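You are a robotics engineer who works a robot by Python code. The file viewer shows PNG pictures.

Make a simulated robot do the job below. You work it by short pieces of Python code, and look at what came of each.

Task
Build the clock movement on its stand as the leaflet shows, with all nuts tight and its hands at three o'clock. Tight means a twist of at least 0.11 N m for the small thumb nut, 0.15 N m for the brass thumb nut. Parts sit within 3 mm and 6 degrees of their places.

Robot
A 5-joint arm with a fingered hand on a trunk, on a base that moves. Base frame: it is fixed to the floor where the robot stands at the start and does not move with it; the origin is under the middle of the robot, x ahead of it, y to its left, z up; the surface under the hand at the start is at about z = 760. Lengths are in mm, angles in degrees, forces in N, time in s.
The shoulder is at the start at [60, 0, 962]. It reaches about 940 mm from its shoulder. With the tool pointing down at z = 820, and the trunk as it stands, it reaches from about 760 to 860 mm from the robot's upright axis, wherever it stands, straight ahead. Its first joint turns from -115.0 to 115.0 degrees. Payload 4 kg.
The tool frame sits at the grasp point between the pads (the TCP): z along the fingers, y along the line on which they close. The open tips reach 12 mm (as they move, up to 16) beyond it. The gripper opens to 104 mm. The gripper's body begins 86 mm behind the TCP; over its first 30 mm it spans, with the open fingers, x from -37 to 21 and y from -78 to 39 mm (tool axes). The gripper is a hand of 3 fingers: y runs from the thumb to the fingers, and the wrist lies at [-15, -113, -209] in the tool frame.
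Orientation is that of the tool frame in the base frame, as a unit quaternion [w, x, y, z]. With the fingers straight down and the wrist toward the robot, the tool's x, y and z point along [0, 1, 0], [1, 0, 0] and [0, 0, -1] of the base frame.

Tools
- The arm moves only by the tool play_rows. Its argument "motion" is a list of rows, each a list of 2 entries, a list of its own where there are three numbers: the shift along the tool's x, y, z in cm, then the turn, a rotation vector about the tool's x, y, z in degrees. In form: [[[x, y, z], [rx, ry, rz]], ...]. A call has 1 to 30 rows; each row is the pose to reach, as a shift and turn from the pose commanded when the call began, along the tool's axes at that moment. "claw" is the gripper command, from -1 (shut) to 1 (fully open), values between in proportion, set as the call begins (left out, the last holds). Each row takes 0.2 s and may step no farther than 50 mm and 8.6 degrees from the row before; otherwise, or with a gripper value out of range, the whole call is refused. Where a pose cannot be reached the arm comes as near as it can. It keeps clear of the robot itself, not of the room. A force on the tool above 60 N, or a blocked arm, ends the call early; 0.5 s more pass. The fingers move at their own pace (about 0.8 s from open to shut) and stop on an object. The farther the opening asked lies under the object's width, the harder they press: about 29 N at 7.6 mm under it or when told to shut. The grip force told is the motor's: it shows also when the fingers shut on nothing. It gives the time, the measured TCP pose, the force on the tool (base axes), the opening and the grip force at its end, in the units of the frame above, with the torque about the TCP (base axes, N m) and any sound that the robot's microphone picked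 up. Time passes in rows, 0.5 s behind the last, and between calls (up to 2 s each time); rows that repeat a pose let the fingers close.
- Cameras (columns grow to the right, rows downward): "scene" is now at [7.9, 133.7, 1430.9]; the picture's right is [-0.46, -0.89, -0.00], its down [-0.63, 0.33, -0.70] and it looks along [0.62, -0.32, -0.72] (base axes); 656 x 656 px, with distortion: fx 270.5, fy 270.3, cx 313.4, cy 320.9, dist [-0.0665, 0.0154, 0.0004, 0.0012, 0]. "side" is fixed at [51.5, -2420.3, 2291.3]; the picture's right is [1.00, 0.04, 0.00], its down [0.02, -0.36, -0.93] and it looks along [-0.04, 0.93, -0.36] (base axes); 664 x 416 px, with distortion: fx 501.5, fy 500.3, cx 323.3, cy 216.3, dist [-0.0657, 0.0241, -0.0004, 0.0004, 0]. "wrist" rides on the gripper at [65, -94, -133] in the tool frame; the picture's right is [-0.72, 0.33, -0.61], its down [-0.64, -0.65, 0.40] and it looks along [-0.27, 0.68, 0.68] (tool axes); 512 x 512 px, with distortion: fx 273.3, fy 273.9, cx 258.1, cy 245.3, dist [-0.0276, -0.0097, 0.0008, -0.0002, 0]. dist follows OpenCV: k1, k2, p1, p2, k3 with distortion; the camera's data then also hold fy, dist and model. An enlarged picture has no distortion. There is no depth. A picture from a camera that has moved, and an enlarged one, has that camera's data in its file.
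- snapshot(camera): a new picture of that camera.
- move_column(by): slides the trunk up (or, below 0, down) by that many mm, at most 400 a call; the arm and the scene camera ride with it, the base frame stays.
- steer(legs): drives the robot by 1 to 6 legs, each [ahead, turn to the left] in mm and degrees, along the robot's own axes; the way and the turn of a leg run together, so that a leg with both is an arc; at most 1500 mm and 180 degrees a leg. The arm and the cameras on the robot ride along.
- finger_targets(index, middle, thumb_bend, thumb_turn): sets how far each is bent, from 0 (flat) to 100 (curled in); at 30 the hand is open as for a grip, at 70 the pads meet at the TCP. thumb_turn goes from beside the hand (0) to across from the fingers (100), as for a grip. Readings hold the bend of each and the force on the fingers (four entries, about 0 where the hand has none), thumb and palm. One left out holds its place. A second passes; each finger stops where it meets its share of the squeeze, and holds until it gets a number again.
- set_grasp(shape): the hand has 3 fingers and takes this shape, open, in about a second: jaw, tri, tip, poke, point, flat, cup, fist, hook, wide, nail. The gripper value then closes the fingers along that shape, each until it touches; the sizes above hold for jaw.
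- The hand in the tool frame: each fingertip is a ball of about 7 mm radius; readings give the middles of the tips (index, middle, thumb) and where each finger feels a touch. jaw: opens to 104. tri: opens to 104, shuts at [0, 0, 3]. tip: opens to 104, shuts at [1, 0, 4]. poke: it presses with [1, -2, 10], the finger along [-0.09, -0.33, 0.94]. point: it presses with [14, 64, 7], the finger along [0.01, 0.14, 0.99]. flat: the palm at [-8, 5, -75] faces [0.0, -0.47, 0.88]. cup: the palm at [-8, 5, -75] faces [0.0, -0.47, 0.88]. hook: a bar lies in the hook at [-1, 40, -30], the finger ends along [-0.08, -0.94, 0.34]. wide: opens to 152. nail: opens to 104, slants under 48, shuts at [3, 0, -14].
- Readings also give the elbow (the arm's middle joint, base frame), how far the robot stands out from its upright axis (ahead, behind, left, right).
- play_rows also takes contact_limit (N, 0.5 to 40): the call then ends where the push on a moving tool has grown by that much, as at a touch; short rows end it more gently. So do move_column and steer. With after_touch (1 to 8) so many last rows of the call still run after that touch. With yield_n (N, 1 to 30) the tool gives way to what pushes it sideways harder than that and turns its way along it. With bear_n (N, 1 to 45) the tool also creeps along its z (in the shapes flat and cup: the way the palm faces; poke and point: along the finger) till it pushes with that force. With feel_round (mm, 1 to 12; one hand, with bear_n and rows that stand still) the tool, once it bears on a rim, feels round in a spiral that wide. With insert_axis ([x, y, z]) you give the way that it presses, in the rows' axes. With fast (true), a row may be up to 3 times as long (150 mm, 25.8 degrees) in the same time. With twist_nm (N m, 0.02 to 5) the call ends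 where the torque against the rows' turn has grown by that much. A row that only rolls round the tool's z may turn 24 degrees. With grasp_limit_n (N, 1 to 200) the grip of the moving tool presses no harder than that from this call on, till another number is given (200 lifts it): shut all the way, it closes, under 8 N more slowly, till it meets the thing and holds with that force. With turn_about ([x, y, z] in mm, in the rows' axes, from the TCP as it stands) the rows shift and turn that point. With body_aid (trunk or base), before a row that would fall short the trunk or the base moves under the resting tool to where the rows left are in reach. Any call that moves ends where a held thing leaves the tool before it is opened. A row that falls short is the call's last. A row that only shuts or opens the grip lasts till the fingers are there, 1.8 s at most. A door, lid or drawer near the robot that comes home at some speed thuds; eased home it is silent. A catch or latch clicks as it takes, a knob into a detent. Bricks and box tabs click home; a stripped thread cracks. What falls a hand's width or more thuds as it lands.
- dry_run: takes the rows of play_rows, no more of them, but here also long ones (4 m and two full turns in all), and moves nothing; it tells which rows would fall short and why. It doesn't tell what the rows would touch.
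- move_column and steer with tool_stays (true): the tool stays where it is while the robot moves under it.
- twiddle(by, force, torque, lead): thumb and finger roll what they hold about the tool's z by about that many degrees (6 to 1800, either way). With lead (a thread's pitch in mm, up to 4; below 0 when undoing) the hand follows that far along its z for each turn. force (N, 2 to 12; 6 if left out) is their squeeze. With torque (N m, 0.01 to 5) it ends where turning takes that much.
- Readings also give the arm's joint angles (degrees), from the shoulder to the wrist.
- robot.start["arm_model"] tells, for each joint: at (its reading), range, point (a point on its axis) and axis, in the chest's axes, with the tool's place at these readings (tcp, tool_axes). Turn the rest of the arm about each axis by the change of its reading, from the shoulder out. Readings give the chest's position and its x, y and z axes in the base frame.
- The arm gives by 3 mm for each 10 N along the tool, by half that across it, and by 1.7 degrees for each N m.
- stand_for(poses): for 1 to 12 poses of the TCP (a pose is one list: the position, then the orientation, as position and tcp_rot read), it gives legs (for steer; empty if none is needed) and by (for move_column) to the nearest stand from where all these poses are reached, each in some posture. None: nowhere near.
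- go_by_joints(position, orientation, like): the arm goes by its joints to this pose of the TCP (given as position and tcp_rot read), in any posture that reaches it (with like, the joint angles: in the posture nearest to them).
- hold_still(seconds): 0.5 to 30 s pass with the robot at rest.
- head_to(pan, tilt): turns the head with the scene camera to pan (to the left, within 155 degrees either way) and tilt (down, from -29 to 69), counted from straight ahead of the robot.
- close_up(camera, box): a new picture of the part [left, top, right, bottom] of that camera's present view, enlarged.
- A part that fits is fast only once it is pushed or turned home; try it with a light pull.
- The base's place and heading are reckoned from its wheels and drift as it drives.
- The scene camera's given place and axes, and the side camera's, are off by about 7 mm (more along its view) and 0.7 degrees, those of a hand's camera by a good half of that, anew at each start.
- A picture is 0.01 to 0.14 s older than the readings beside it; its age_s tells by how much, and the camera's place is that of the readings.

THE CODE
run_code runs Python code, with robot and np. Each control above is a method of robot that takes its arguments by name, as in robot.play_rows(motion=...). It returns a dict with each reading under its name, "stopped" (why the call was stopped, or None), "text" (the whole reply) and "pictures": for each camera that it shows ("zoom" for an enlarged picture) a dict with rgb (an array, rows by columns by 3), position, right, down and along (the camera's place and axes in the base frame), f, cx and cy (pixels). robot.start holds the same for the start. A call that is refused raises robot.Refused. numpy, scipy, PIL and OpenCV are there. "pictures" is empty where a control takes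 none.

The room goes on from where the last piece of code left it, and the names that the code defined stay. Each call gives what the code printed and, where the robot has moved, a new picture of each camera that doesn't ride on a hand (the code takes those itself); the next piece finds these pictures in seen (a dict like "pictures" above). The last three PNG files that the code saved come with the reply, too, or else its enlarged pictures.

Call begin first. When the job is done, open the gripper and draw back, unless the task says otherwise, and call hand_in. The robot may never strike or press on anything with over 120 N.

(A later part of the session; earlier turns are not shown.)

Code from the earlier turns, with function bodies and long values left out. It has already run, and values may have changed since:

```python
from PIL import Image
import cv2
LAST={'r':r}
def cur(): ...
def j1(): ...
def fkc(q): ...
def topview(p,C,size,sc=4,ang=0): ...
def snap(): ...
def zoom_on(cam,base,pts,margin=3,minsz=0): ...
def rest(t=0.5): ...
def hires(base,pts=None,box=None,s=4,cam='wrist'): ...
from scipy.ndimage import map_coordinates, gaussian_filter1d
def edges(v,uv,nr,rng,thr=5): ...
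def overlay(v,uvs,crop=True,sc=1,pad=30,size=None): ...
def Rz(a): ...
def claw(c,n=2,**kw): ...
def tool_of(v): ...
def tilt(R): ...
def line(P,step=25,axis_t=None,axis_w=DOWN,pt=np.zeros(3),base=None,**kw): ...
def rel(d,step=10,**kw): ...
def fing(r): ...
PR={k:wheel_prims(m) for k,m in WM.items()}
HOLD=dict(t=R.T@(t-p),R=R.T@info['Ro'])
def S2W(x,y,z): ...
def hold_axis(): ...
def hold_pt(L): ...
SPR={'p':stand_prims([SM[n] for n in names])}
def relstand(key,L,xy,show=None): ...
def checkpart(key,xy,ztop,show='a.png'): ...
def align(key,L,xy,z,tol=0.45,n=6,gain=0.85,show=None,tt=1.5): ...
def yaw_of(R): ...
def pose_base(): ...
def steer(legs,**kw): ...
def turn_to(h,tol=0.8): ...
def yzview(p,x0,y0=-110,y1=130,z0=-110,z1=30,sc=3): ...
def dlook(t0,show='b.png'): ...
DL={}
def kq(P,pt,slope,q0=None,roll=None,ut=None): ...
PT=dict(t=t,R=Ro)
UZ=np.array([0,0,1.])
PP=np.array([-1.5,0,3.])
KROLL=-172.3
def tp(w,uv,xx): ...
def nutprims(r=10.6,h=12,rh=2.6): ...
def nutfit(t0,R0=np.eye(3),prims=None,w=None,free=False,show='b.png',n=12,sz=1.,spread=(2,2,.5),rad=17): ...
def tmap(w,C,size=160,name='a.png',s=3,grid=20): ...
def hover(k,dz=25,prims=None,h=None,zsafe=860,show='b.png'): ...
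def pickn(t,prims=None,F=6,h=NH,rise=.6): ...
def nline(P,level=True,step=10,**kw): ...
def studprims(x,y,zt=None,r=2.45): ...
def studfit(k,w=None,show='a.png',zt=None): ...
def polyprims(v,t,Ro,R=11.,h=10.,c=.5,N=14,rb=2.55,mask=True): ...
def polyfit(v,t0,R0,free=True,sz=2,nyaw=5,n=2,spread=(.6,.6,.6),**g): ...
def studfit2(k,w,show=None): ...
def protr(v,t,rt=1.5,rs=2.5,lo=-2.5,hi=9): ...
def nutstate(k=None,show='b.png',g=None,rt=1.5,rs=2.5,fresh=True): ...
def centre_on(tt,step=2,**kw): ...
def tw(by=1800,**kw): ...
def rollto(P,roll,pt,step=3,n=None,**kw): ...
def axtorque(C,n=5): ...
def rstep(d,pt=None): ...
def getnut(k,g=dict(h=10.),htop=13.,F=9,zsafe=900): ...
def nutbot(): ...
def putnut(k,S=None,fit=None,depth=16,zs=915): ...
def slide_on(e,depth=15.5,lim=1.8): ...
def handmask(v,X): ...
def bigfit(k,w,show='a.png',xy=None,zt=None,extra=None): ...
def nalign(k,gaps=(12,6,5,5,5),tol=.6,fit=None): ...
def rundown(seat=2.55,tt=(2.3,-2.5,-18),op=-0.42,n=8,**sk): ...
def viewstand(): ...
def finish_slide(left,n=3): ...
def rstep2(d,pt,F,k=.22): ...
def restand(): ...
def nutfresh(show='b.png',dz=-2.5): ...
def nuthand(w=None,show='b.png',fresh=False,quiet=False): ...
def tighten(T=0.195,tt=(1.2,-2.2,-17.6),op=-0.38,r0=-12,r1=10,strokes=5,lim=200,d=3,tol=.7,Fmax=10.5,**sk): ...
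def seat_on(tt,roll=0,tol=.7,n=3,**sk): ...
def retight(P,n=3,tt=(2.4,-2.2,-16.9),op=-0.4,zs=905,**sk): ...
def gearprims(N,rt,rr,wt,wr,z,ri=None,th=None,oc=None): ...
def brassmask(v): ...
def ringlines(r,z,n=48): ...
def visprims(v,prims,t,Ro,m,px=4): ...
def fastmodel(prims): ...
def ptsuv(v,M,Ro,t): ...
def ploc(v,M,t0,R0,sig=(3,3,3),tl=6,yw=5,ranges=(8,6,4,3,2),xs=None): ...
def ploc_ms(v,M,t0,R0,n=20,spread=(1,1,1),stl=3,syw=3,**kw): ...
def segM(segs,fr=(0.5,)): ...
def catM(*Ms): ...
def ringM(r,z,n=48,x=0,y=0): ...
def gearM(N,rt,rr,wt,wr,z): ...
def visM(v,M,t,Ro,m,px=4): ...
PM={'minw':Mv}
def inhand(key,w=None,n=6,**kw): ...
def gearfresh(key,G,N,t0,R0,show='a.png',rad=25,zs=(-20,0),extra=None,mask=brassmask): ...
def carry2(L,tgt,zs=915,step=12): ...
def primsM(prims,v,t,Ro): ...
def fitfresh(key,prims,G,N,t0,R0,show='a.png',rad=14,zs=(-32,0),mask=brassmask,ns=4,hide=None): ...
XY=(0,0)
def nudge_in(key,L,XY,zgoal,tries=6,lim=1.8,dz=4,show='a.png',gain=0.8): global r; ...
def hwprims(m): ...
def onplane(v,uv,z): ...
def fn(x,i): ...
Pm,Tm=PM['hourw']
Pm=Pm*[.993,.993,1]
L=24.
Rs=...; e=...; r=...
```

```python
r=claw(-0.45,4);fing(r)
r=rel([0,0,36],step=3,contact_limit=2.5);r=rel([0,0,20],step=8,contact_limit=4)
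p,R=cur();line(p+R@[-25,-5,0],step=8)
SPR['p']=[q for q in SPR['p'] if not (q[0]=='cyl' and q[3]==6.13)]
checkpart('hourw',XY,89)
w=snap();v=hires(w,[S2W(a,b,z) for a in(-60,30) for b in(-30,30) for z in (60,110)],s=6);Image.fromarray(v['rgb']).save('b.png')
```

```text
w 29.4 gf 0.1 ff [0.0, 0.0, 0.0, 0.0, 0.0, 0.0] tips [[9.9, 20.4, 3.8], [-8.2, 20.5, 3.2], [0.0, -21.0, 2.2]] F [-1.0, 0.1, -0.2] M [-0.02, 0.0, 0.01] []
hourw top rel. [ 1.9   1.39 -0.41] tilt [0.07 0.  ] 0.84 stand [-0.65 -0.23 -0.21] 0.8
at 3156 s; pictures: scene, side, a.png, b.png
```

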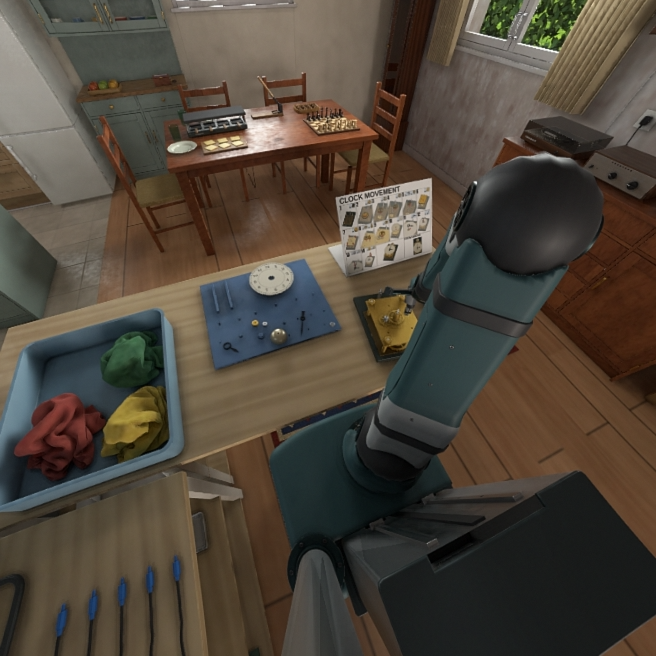

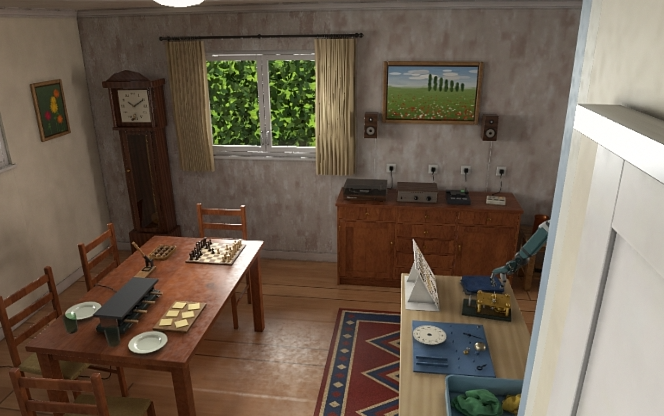

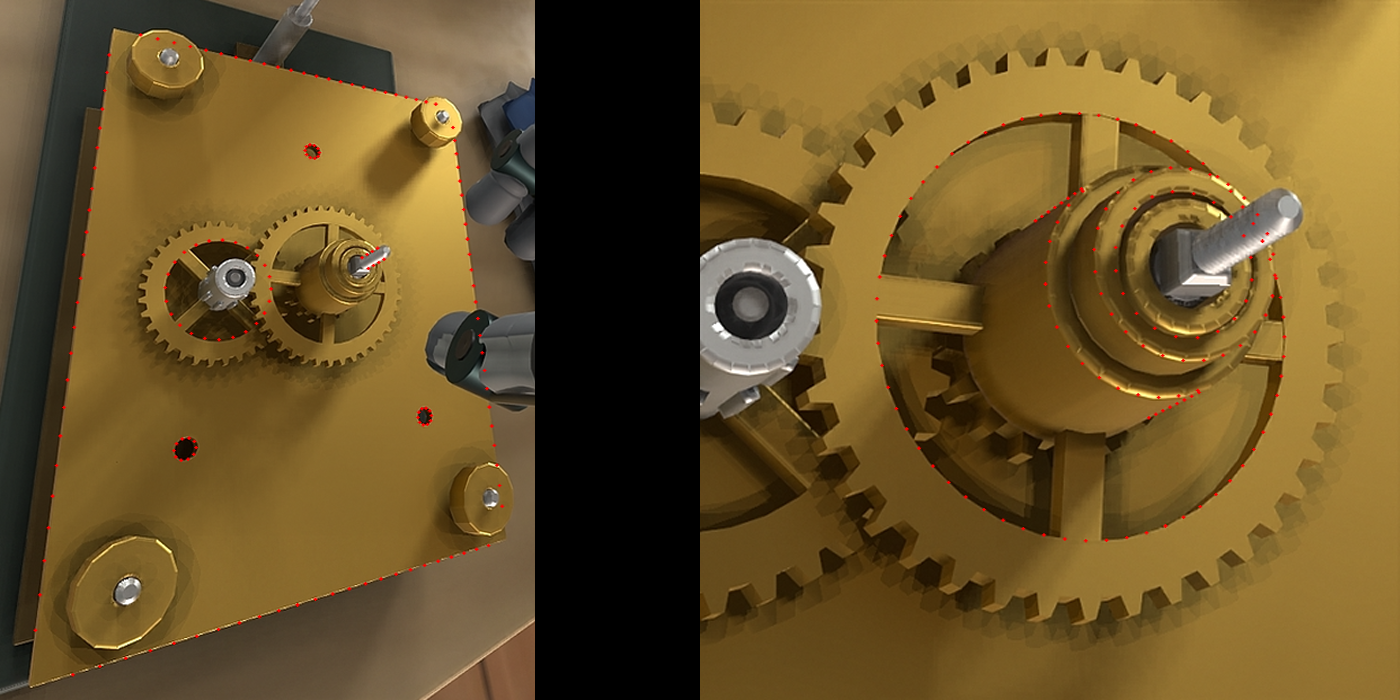

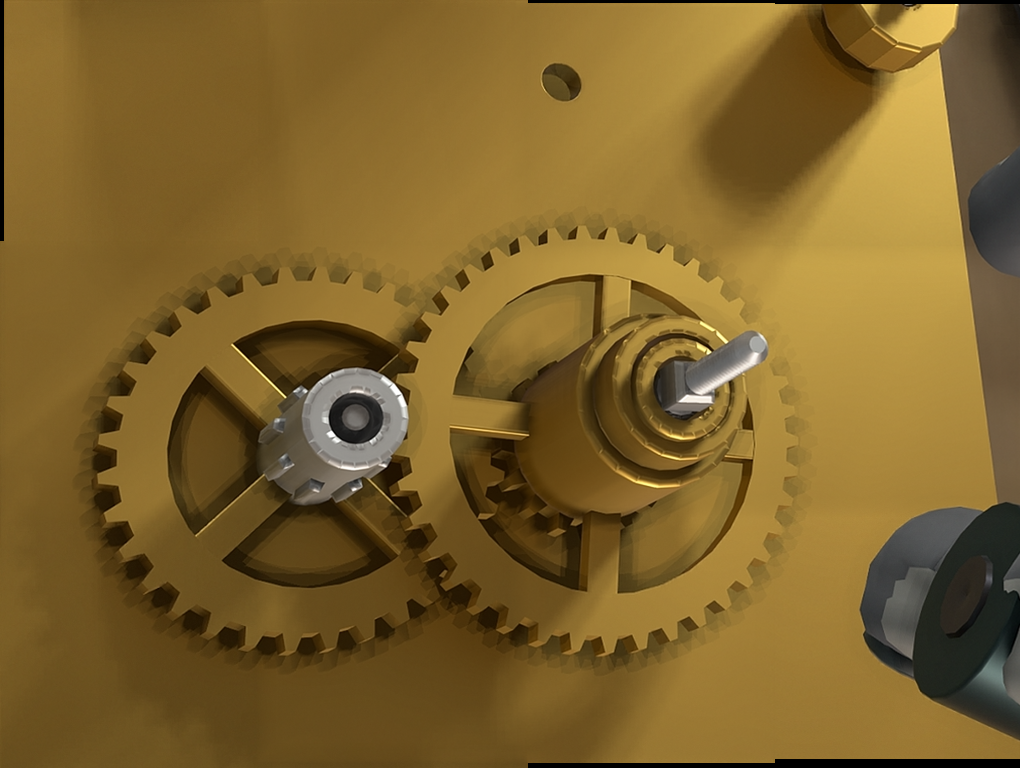

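```python
print(PR['dial'])
p,R=cur();line([p[0],p[1],950],step=15);line([780,-200,950],step=25)
DL['t']=np.array([591,-308,792.]);t,v=dlook(DL['t'],show='b.png');DL['t']=t
w=snap();vv=hires(w,[t+[a,b,0] for a in(-88,88) for b in(-88,88)],s=3);im,f=topview(vv,t,180,sc=5.5);Image.fromarray(im.astype(np.uint8)).save('a.png');VD=vv
```

```text
[('circ', 0, 0, 0, 12, 24), ('circ', 0, 0, 0, 85, 90), ('circ', 0, 0, 0, 51, 60)]
dial [ 593.39 -308.28  790.94] 0.74 0.46 0.71
at 3162 s; pictures: scene, side, b.png, a.png
```

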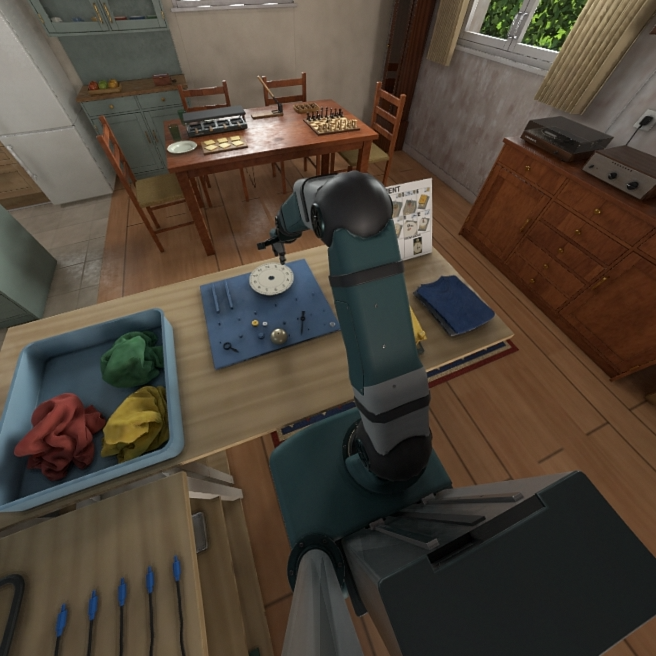

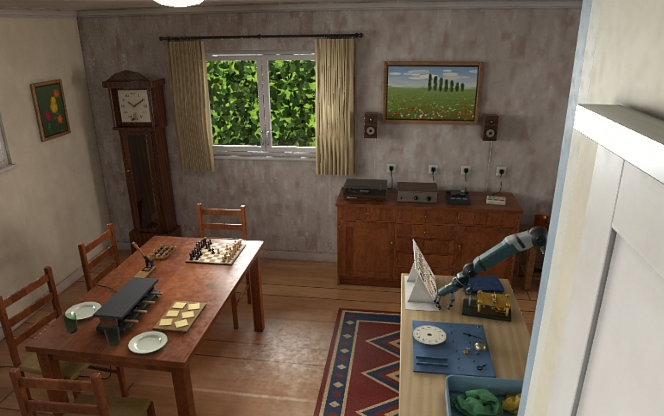

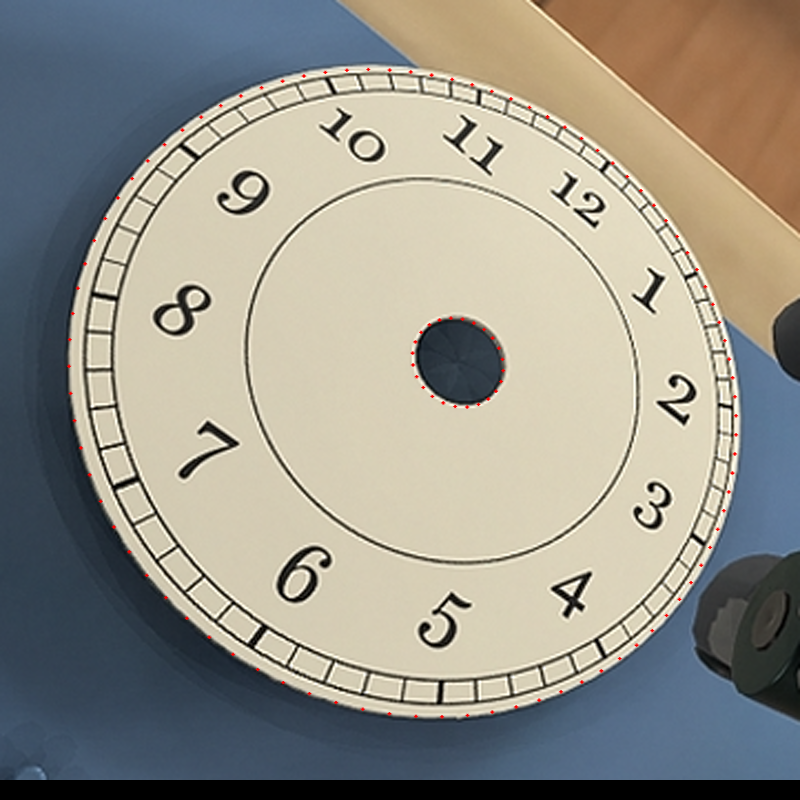

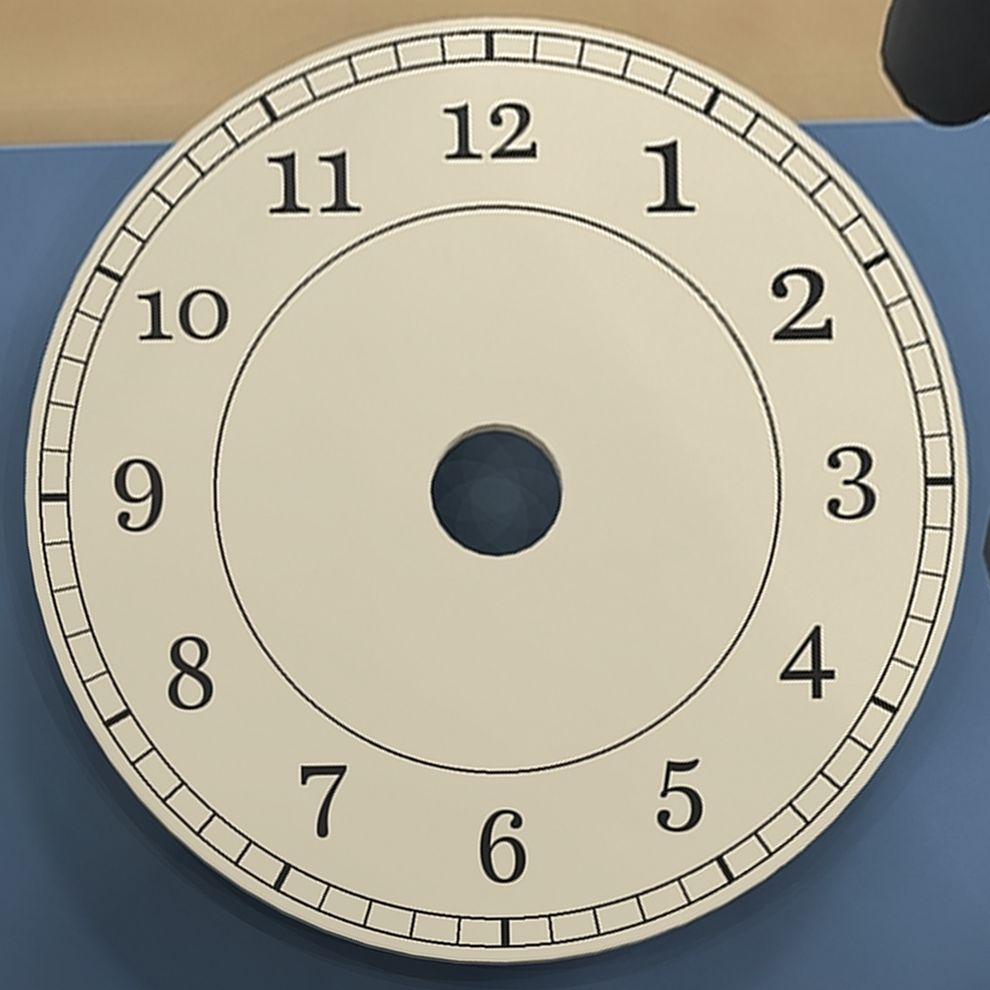

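```python
def ridges(v,uv,nr,rng,thr=5):
    if '_g' not in v: v['_g']=cv2.GaussianBlur(v['rgb'].astype(np.float32).mean(2),(0,0),0.9)
    g=v['_g'];H,W_=g.shape;s=np.arange(-rng-3,rng+3.01,0.5);tg=np.c_[nr[:,1],-nr[:,0]]
    pr=0
    for o in (-1,0,1):
        X=uv[:,None,:]+s[None,:,None]*nr[:,None,:]+o*tg[:,None,:];pr=pr+map_coordinates(g,[X[...,1],X[...,0]],order=1,mode='nearest')/3
    k=6;c=np.minimum(pr[:,:-2*k],pr[:,2*k:])-pr[:,k:-k];c2=(pr[:,:-2*k]+pr[:,2*k:])/2-pr[:,k:-k];ss=s[k:-k]
    i=np.clip(np.argmax(c*np.exp(-.5*(ss/(rng*1.2))**2),1),1,len(ss)-2);ar=np.arange(len(i))
    a,b,d=c2[ar,i-1],c2[ar,i],c2[ar,i+1];den=a-2*b+d;off=np.clip(np.where(den<-1e-6,.5*(a-d)/np.minimum(den,-1e-6),0),-1,1)
    e=uv+(ss[i]+off*.5)[:,None]*nr;hi=np.maximum(pr[ar,i],pr[ar,i+2*k])
    ok=(c[ar,i]>0.07*hi+2)&(uv[:,0]>4)&(uv[:,0]<W_-5)&(uv[:,1]>4)&(uv[:,1]<H-5)
    return e,ok
a_=np.arange(60)*np.pi/30
TICK=(np.c_[79.9*np.cos(a_),79.9*np.sin(a_),np.zeros(60)],np.c_[np.cos(a_),np.sin(a_),np.zeros(60)])
def rotM(M,a): return M[0]@Rz(a).T,M[1]@Rz(a).T
DM=catM(ringM(51,0,90),rotM(ringM(77.35,0,60),3),rotM(ringM(82.45,0,60),3),TICK)
def dfit(v,t0,R0,n=10,spread=(1.5,1.5,1.5),stl=1.5,syw=1,sig=(6,6,6),tl=6,yw=3,ranges=(7,5,3,2)):
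    global edges
    e0=edges;edges=ridges
    try: res=ploc_ms(v,DM,t0,R0,n=n,spread=spread,stl=stl,syw=syw,sig=sig,tl=tl,yw=yw,ranges=ranges)
    finally: edges=e0
    return res[0]
t,Ro,info=dfit(VD,DL['t']+[-1,0,1],Rz(91));print(t,yaw_of(Ro),tilt(Ro),info['score'],info['med'],info['sd'])
Image.fromarray(overlay(VD,info['uv'],size=900)).save('a.png');DL.update(t=t,R=Ro)
```

```text
[ 593.59 -308.12  792.97] 91.0373025343294 [0.16 0.1 ] 0.977 0.12 [0.06 0.03 0.11 0.06 0.06 0.03]
at 3162 s; pictures: a.png
```

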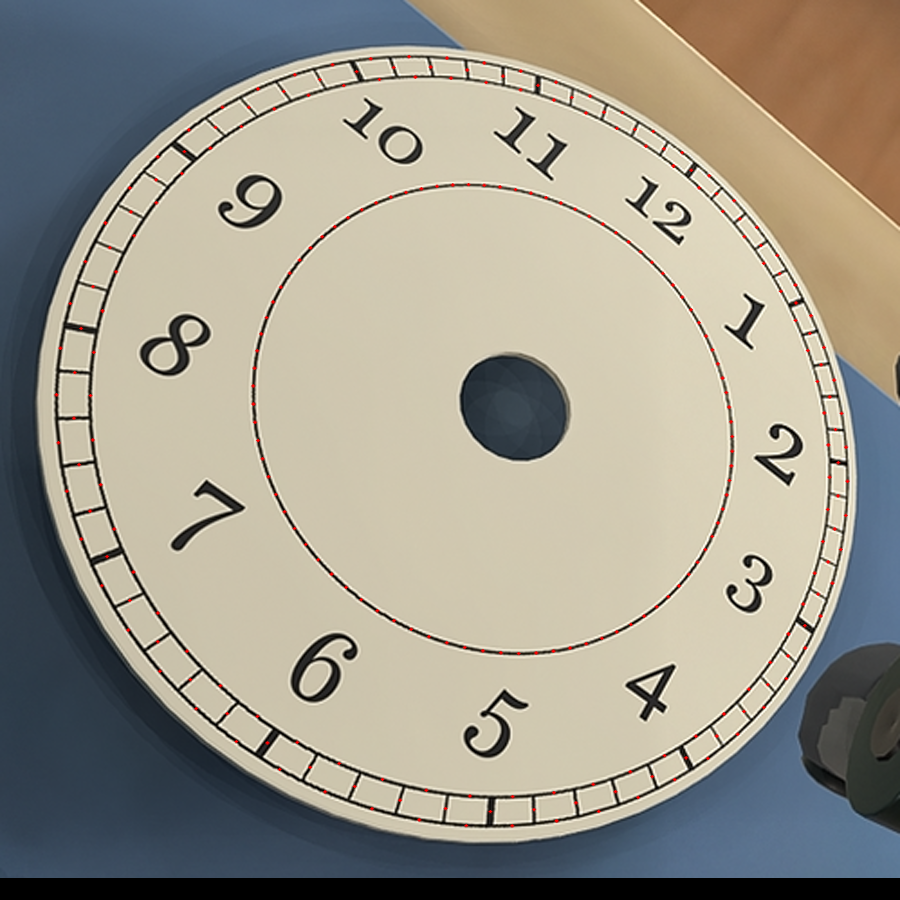

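```python
J=j1();print(J,pose_base())
def scanC(z,up):
    ok=[]
    for D in range(450,1000,25):
        P=np.array([J[0]-D,J[1],z]);best=None
        for q0 in ([0,60,80,-20,KROLL],[0,100,40,10,KROLL],[0,40,110,-50,KROLL]):
            try:
                q=kq(P,PP,-up,np.array(q0,float),ut=UZ);best=q;break
            except AssertionError: pass
        if best is not None: ok.append((D,best))
    return ok
for z in (781,866,920):
    for up in (0,8,15):
        ok=scanC(z,up);print(z,up,ok[0][0],ok[-1][0],ok[0][1].round(0),ok[-1][1].round(0))
q=scanC(866,10)[6][1];p,R=fkc(q);print(q,R.round(3),p,np.degrees(np.arcsin(R[2,0])))
print(PT['tt'],PT['Rt'].round(3),PT['pp'])
```

```text
[1291.3  -248.27 1096.51] [1357.7 -245.2 -179.2]
781 0 450 850 [  -1.   59.  137.  -71. -172.] [  -0.   87.   41.   -2. -172.]
781 8 450 875 [  -1.   66.  135.  -83. -172.] [  -0.  102.   16.    0. -172.]
781 15 450 850 [  -1.   72.  132.  -93. -172.] [  -0.   92.   40.  -22. -172.]
866 0 450 875 [  -1.   41.  146.  -61. -172.] [  -0.   81.   38.    7. -172.]
866 8 450 900 [  -1.   48.  146.  -76. -172.] [  -0.   94.   17.    7. -172.]
866 15 450 900 [  -1.   55.  144.  -87. -172.] [  -0.   94.   21.   -4. -172.]
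920 0 475 900 [  -1.   29.  146.  -48. -172.] [  -0.   86.   19.   21. -172.]
920 8 475 900 [  -1.   35.  146.  -63. -172.] [  -0.   82.   32.    4. -172.]
920 15 475 900 [  -1.   42.  145.  -76. -172.] [  -0.   83.   36.   -7. -172.]
[  -0.66   51.25  120.21  -55.39 -172.3 ] [[ 0.03 -0.18 -0.98]
 [ 0.99 -0.12  0.05]
 [-0.12 -0.98  0.17]] [ 694.3  -246.93  865.3 ] -7.026295139824352
[ 2.22 12.72 52.88] [[ 0.98 -0.2  -0.05]
 [ 0.02  0.3  -0.95]
 [ 0.2   0.93  0.29]] [-14.02 -49.61  -2.33]
at 3162 s; pictures: none, as the robot has not moved
```

```python
def dnow(t0=None,R0=None,show='b.png',s=2,quiet=False,w=None,box=None,**kw):
    t0=DL['t'] if t0 is None else t0;R0=DL['R'] if R0 is None else R0
    w=snap() if w is None else w;v=hires(w,[t0+R0@[86*np.cos(a),86*np.sin(a),0] for a in np.arange(0,6.28,.3)],s=s) if box is None else hires(w,box=box,s=s)
    t,Ro,info=dfit(v,t0,R0,**kw);p,R=tool_of(v);B=(p+np.array(LAST['r']['fingertips'])@R.T-t)@Ro
    if info['score']>.3: DL.update(t=t,R=Ro,tt=R.T@(t-p),Rt=R.T@Ro,B=B,w=w,v=v)
    if not quiet: print('dial',t.round(1),'yaw %.1f'%yaw_of(Ro),'tilt',np.degrees(np.arcsin(Ro[:2,2])).round(1),info['score'],'tips',B.round(1).tolist())
    if show: Image.fromarray(overlay(v,info['uv'],size=800)).save(show)
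    return info['score']
r=claw(0.56,5,grasp_limit_n=200);fing(r);T=np.array(r['fingertips']);ptT=T[2].copy()
line(DL['t']+[0,0,60],pt=ptT,step=15);line(DL['t']+[0,0,20],pt=ptT,step=8,contact_limit=3)
dnow(n=20,spread=(2,2,2))
Image.fromarray(cv2.resize(yzview(snap(),0,y0=-90,y1=90,z0=-90,z1=30,sc=4),None,fx=1,fy=1).astype(np.uint8)).save('a.png')
```

```text
w 80.9 gf 0.1 ff [0.0, 0.0, 0.1, 0.0, 0.0, 0.0] tips [[9.0, 47.1, 3.6], [-7.6, 47.4, 3.9], [-0.2, -49.2, 2.9]] F [-0.1, -1.2, -0.6] M [0.03, -0.04, 0.0] []
dial [ 594.2 -307.6  791.5] yaw 91.2 tilt [-0.   0.1] 0.704 tips [[-15.6, 96.6, 18.8], [1.0, 97.6, 18.5], [-2.4, 0.7, 19.1]]
at 3168 s; pictures: scene, side, b.png, a.png
```

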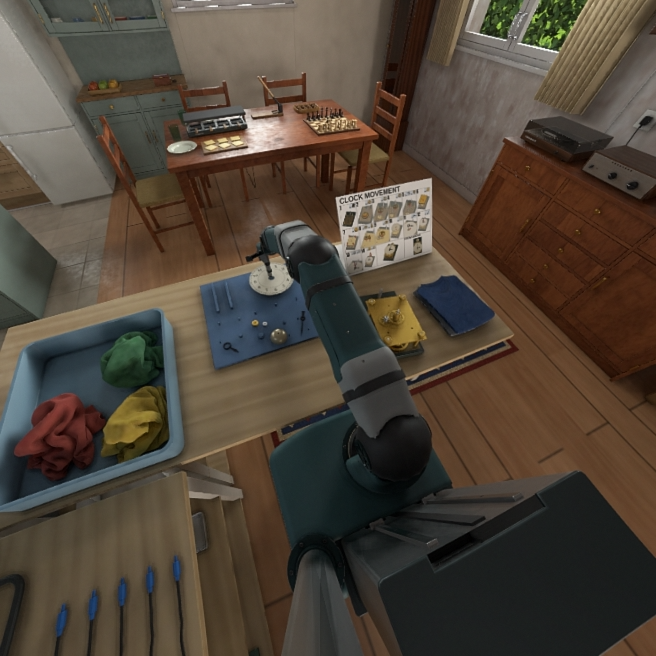

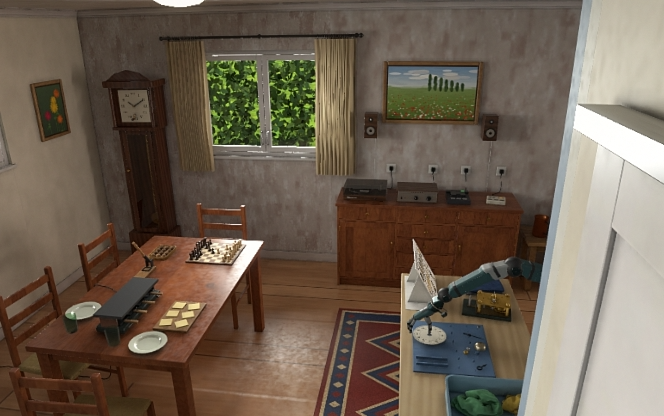

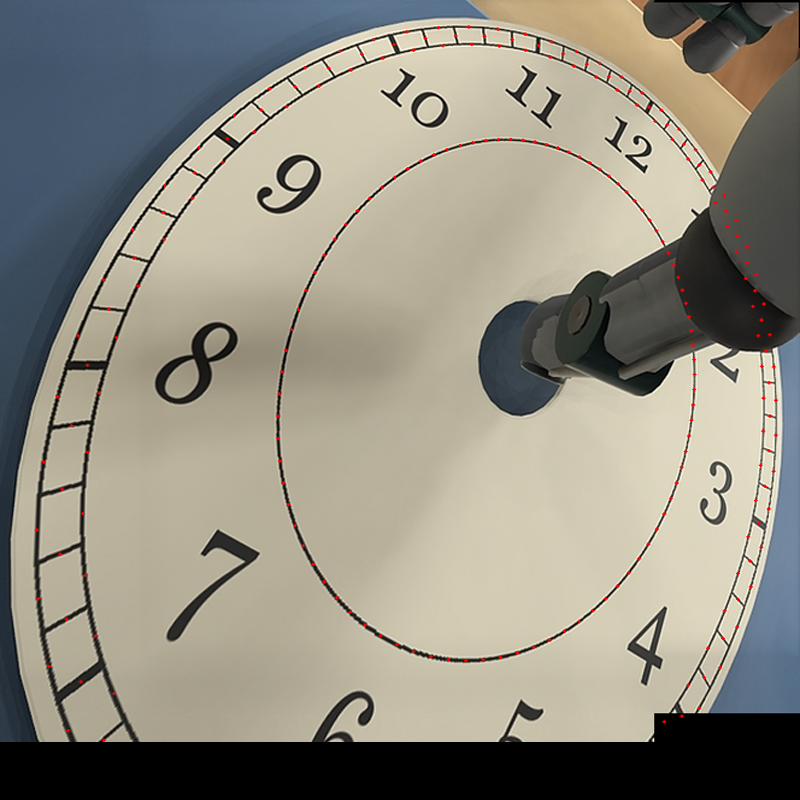

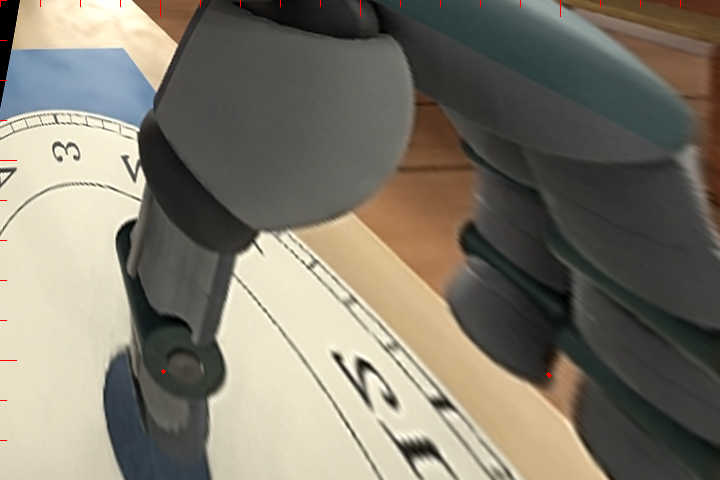

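```python
def thumbto(b,step=3,lim=2.5):
    B=DL['B'][2];return rel(DL['R']@(np.array(b,float)-B),step=step,contact_limit=lim)
thumbto([0,0,10]);dnow(show=None)
r=thumbto([0,0,10]);r=rel([0,0,-(DL['B'][2][2]+6)],step=1.5,contact_limit=2);fing(r);dnow()
```

```text
dial [ 593.7 -307.3  792.1] yaw 91.2 tilt [-0.   0.1] 0.704 tips [[-12.0, 95.0, 10.0], [4.6, 96.0, 9.7], [1.1, -0.8, 10.2]]
  w 80.9 gf 0.0 ff [0.1, 0.1, 0.0, 0.0, 0.0, 0.0] tips [[9.0, 47.1, 3.6], [-7.6, 47.4, 3.9], [-0.2, -49.2, 2.9]] F [-0.2, 1.0, 0.7] M [-0.01, -0.01, 0.04] []
dial [ 594.8 -307.6  792.3] yaw 91.1 tilt [-0.1  0.1] 0.674 tips [[-12.7, 95.8, -5.6], [3.9, 96.8, -5.9], [0.5, -0.0, -5.4]]
at 3172 s; pictures: scene, side, b.png
```

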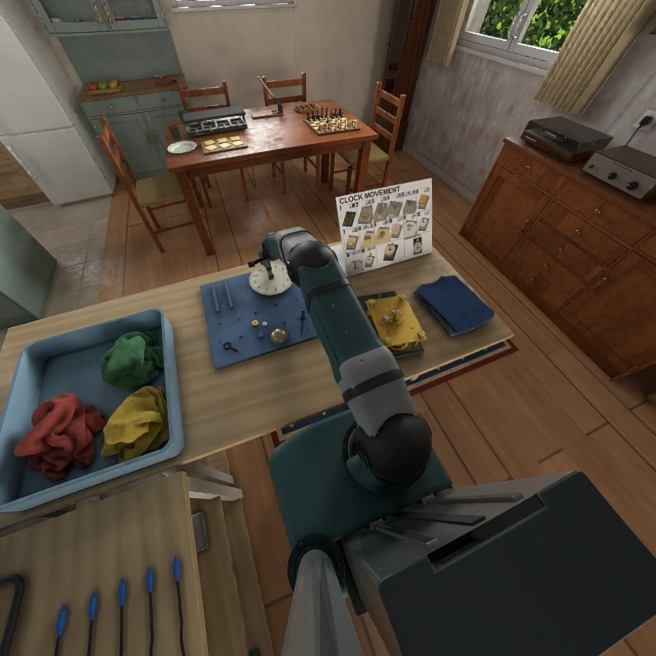

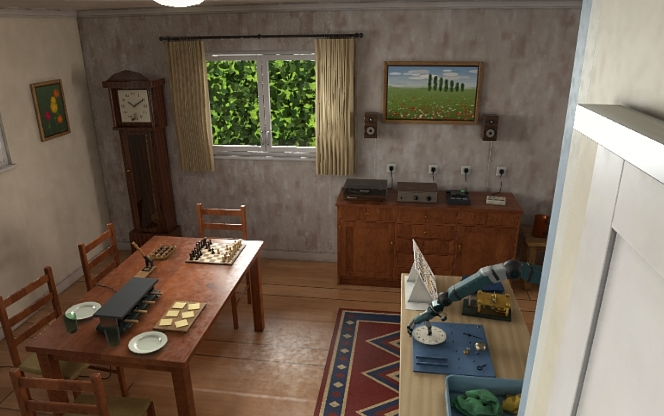

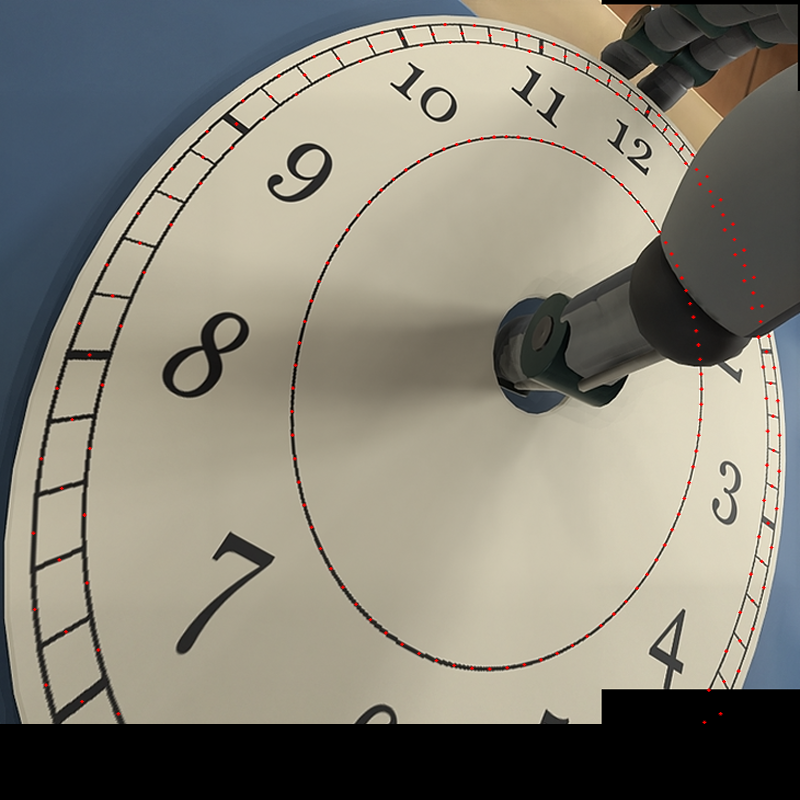

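```python
rel([0,0,-1],contact_limit=2)
r=claw(-1,5,grasp_limit_n=5);fing(r)
r=claw(-1,4,grasp_limit_n=14);fing(r);dnow(show=None)
r=rel([0,0,7],step=1.5,contact_limit=8);fing(r);DL['t']=DL['t']+[0,0,6];dnow(n=20,stl=2)
fing(rest(4));dnow(show=None)
```

```text
w 60.4 gf 5.0 ff [2.8, 1.1, 0.0, 0.0, 4.2, 0.0] tips [[8.7, 38.6, 3.6], [-8.3, 34.7, 3.0], [-0.3, -38.7, 3.4]] F [0.4, 0.3, 0.0] M [-0.01, -0.07, 0.0] [('touch', [[10.1, 36.6, -6.2], [-7.8, 36.0, -6.2], [-0.1, -35.5, -4.1]])]
  w 53.5 gf 14.0 ff [10.7, 4.0, 0.1, 0.1, 14.7, 0.0] tips [[8.3, 36.0, 3.1], [-8.0, 28.5, 3.5], [-0.4, -35.2, 3.5]] F [-0.2, -0.6, -0.9] M [0.01, 0.02, -0.02] [('touch', [[9.8, 38.1, -11.0], [-8.0, 37.9, -10.1], [-0.6, -32.8, -6.2]])]
dial [ 590.7 -307.9  794.8] yaw 92.7 tilt [3.2 0.3] 0.658 tips [[-9.7, 80.0, -14.0], [6.7, 72.7, -14.0], [-0.0, 9.0, -10.6]]
  w 52.0 gf 13.6 ff [11.4, 3.0, 0.1, 0.0, 14.7, 0.0] tips [[8.3, 36.0, 3.1], [-8.0, 28.5, 3.5], [-0.4, -35.2, 3.5]] F [-0.3, 1.1, -1.5] M [0.01, 0.07, 0.03] [('touch', [[9.9, 38.7, -10.7], [-8.0, 37.8, -12.1], [1.1, -33.1, -6.4]])]
dial [ 589.6 -308.2  802.4] yaw 92.6 tilt [ 4.3 -4.1] 0.623 tips [[-10.3, 79.7, -14.4], [6.0, 72.4, -15.6], [-0.5, 8.8, -10.8]]
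  w 52.0 gf 13.8 ff [11.4, 3.0, 0.1, 0.0, 14.6, 0.0] tips [[8.3, 36.0, 3.1], [-8.0, 28.5, 3.5], [-0.4, -35.2, 3.5]] F [-0.7, 0.1, -0.8] M [0.02, 0.05, 0.01] [('touch', [[10.1, 37.8, -10.9], [-8.2, 38.5, -11.9], [0.9, -33.1, -7.2]])]
dial [ 590.2 -307.6  801.7] yaw 92.7 tilt [ 3.8 -4.2] 0.646 tips [[-10.3, 79.7, -14.4], [6.1, 72.4, -15.6], [-0.5, 8.7, -10.8]]
at 3181 s; pictures: scene, side, b.png
```

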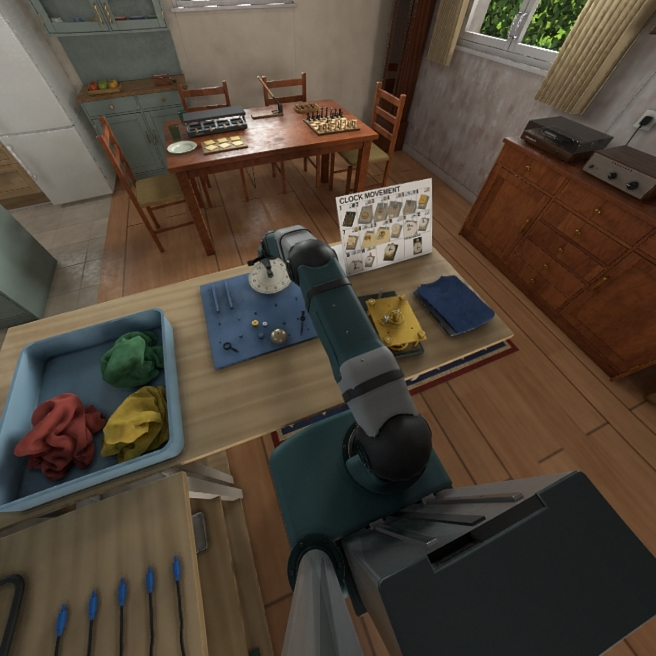

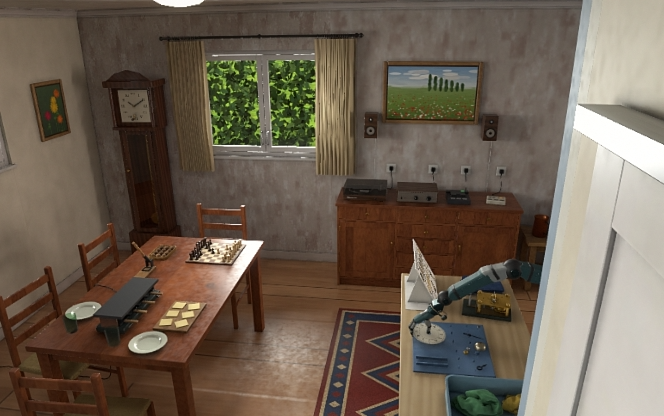

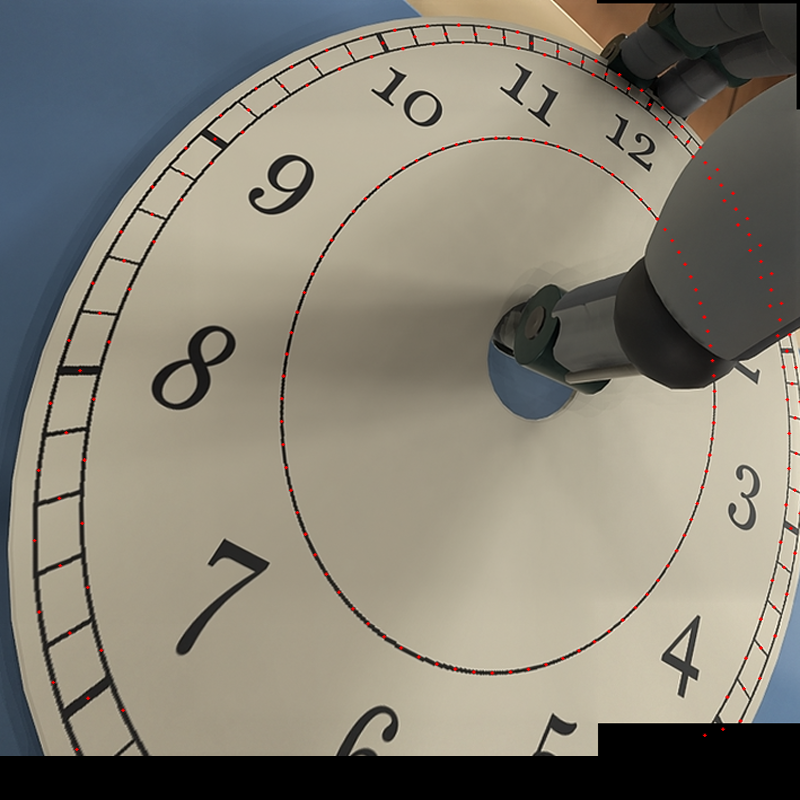

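```python
def dline(P,step=8,**kw): return line(P,axis_t=-DL['Rt'][:,2],pt=DL['tt'],step=step,**kw)
def dhand(**kw):
    p,R=cur();return dnow(p+R@DL['tt'],R@DL['Rt'],**kw)
r=rel([0,0,20],step=3);r=dline([600,-300,842],step=5);fing(r);dhand(show=None)
r=dline([620,-240,842],step=8);fing(r)
turn_to(195.5,1.0);fing(LAST['r']);dhand(show=None)
r=steer([[-340,0]]);fing(r);print(pose_base(),j1());dhand()
```

```text
w 52.0 gf 13.9 ff [11.4, 2.7, 0.0, 0.0, 14.5, 0.0] tips [[8.3, 36.0, 3.1], [-8.0, 28.5, 3.5], [1.1, -35.4, 3.7]] F [-0.5, -1.6, -0.8] M [0.01, 0.07, -0.01] [('touch', [[9.5, 37.3, -11.0], [-8.3, 38.3, -12.3], [0.3, -32.6, -7.1]])]
dial [ 598.7 -300.2  839.5] yaw 83.9 tilt [ 0.1 -0. ] 0.656 tips [[-10.2, 79.7, -14.4], [6.2, 72.5, -15.6], [-1.2, 8.6, -10.9]]
  w 52.0 gf 14.3 ff [11.1, 2.9, 0.0, 0.0, 14.4, 0.0] tips [[8.3, 36.0, 3.1], [-8.0, 28.5, 3.5], [0.1, -34.7, 2.7]] F [0.6, 0.6, -0.9] M [0.01, 0.04, 0.0] [('touch', [[10.2, 37.7, -11.8], [-8.4, 38.2, -12.3], [0.9, -32.5, -7.0]])]
  w 52.0 gf 13.7 ff [11.1, 2.9, 0.0, 0.1, 14.2, 0.0] tips [[8.3, 36.0, 3.1], [-8.0, 28.5, 3.5], [0.1, -34.7, 2.7]] F [0.6, 0.3, -0.7] M [0.01, 0.09, -0.01] [('touch', [[10.3, 38.0, -10.5], [-7.9, 38.2, -12.4], [1.6, -33.6, -7.3]])]
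dial [ 640.9 -421.   842.6] yaw 93.6 tilt [ 0.1 -0.6] 0.651 tips [[-10.4, 79.7, -14.4], [6.0, 72.3, -15.8], [-1.0, 9.3, -10.1]]
  w 52.0 gf 13.9 ff [11.0, 2.8, 0.0, 0.0, 14.2, 0.0] tips [[8.3, 36.0, 3.1], [-8.0, 28.5, 3.5], [0.1, -34.7, 2.7]] F [-0.8, -0.5, -1.4] M [-0.03, 0.05, 0.0] [('touch', [[10.0, 38.0, -11.3], [-8.1, 38.4, -12.3], [0.7, -32.8, -6.8]])]
[1690.3 -155.9 -163.1] [1623.81 -172.31 1096.46]
dial [ 974.7 -346.3  842.7] yaw 95.1 tilt [ 0.1 -0.7] 0.656 tips [[-10.4, 79.7, -14.5], [6.0, 72.3, -15.9], [-1.0, 9.3, -10.1]]
at 3190 s; pictures: scene, side, b.png
```

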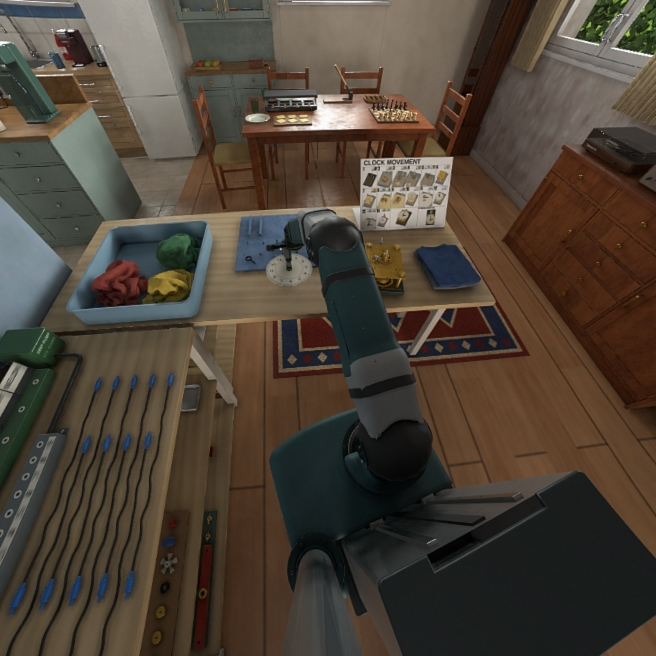

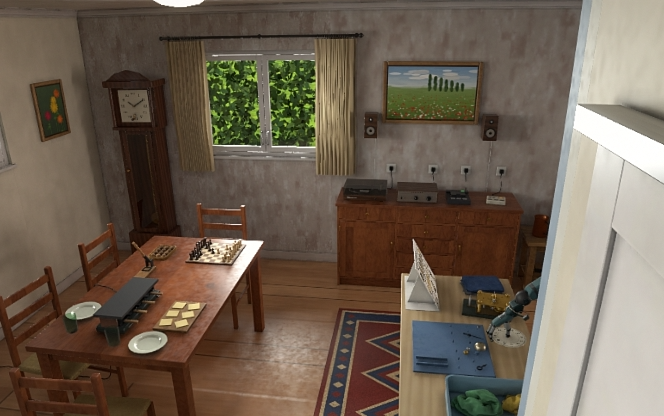

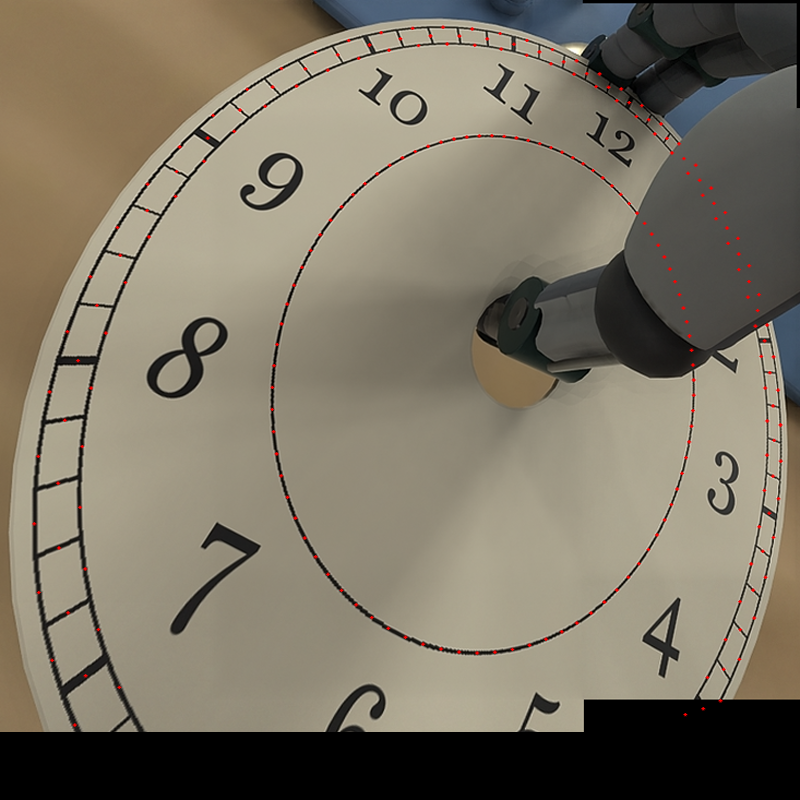

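```python
r=dline([1000,-280,835],step=8);r=dline([1040,-270,797],step=5,contact_limit=4);fing(r);dhand(show=None)
s=dict(robot.snapshot(camera='scene')['pictures']['scene'])
z=zoom_on('scene',s,[[940,-400,760],[1160,-400,760],[1160,-120,760],[940,-120,790]]);Image.fromarray(z['rgb']).save('a.png');print(z['rgb'].shape)
im,f=topview(z,[1080,-260,758.5],300,sc=3);Image.fromarray(im.astype(np.uint8)).save('b.png');fT=f
```

```text
w 52.0 gf 13.6 ff [11.1, 2.8, 0.1, 0.0, 14.1, 0.0] tips [[8.3, 36.0, 3.1], [-8.0, 28.5, 3.5], [0.1, -34.7, 2.7]] F [0.5, 0.9, -1.4] M [-0.04, 0.06, 0.02] [('touch', [[10.2, 37.6, -11.2], [-7.3, 38.4, -12.5], [0.8, -33.0, -6.9]])]
dial [1039.4 -271.6  797. ] yaw 88.3 tilt [-0.3 -0.3] 0.653 tips [[-10.4, 79.7, -14.5], [5.9, 72.3, -16.0], [-1.0, 9.2, -10.3]]
(656, 656, 3)
at 3195 s; pictures: scene, side, a.png, b.png
```

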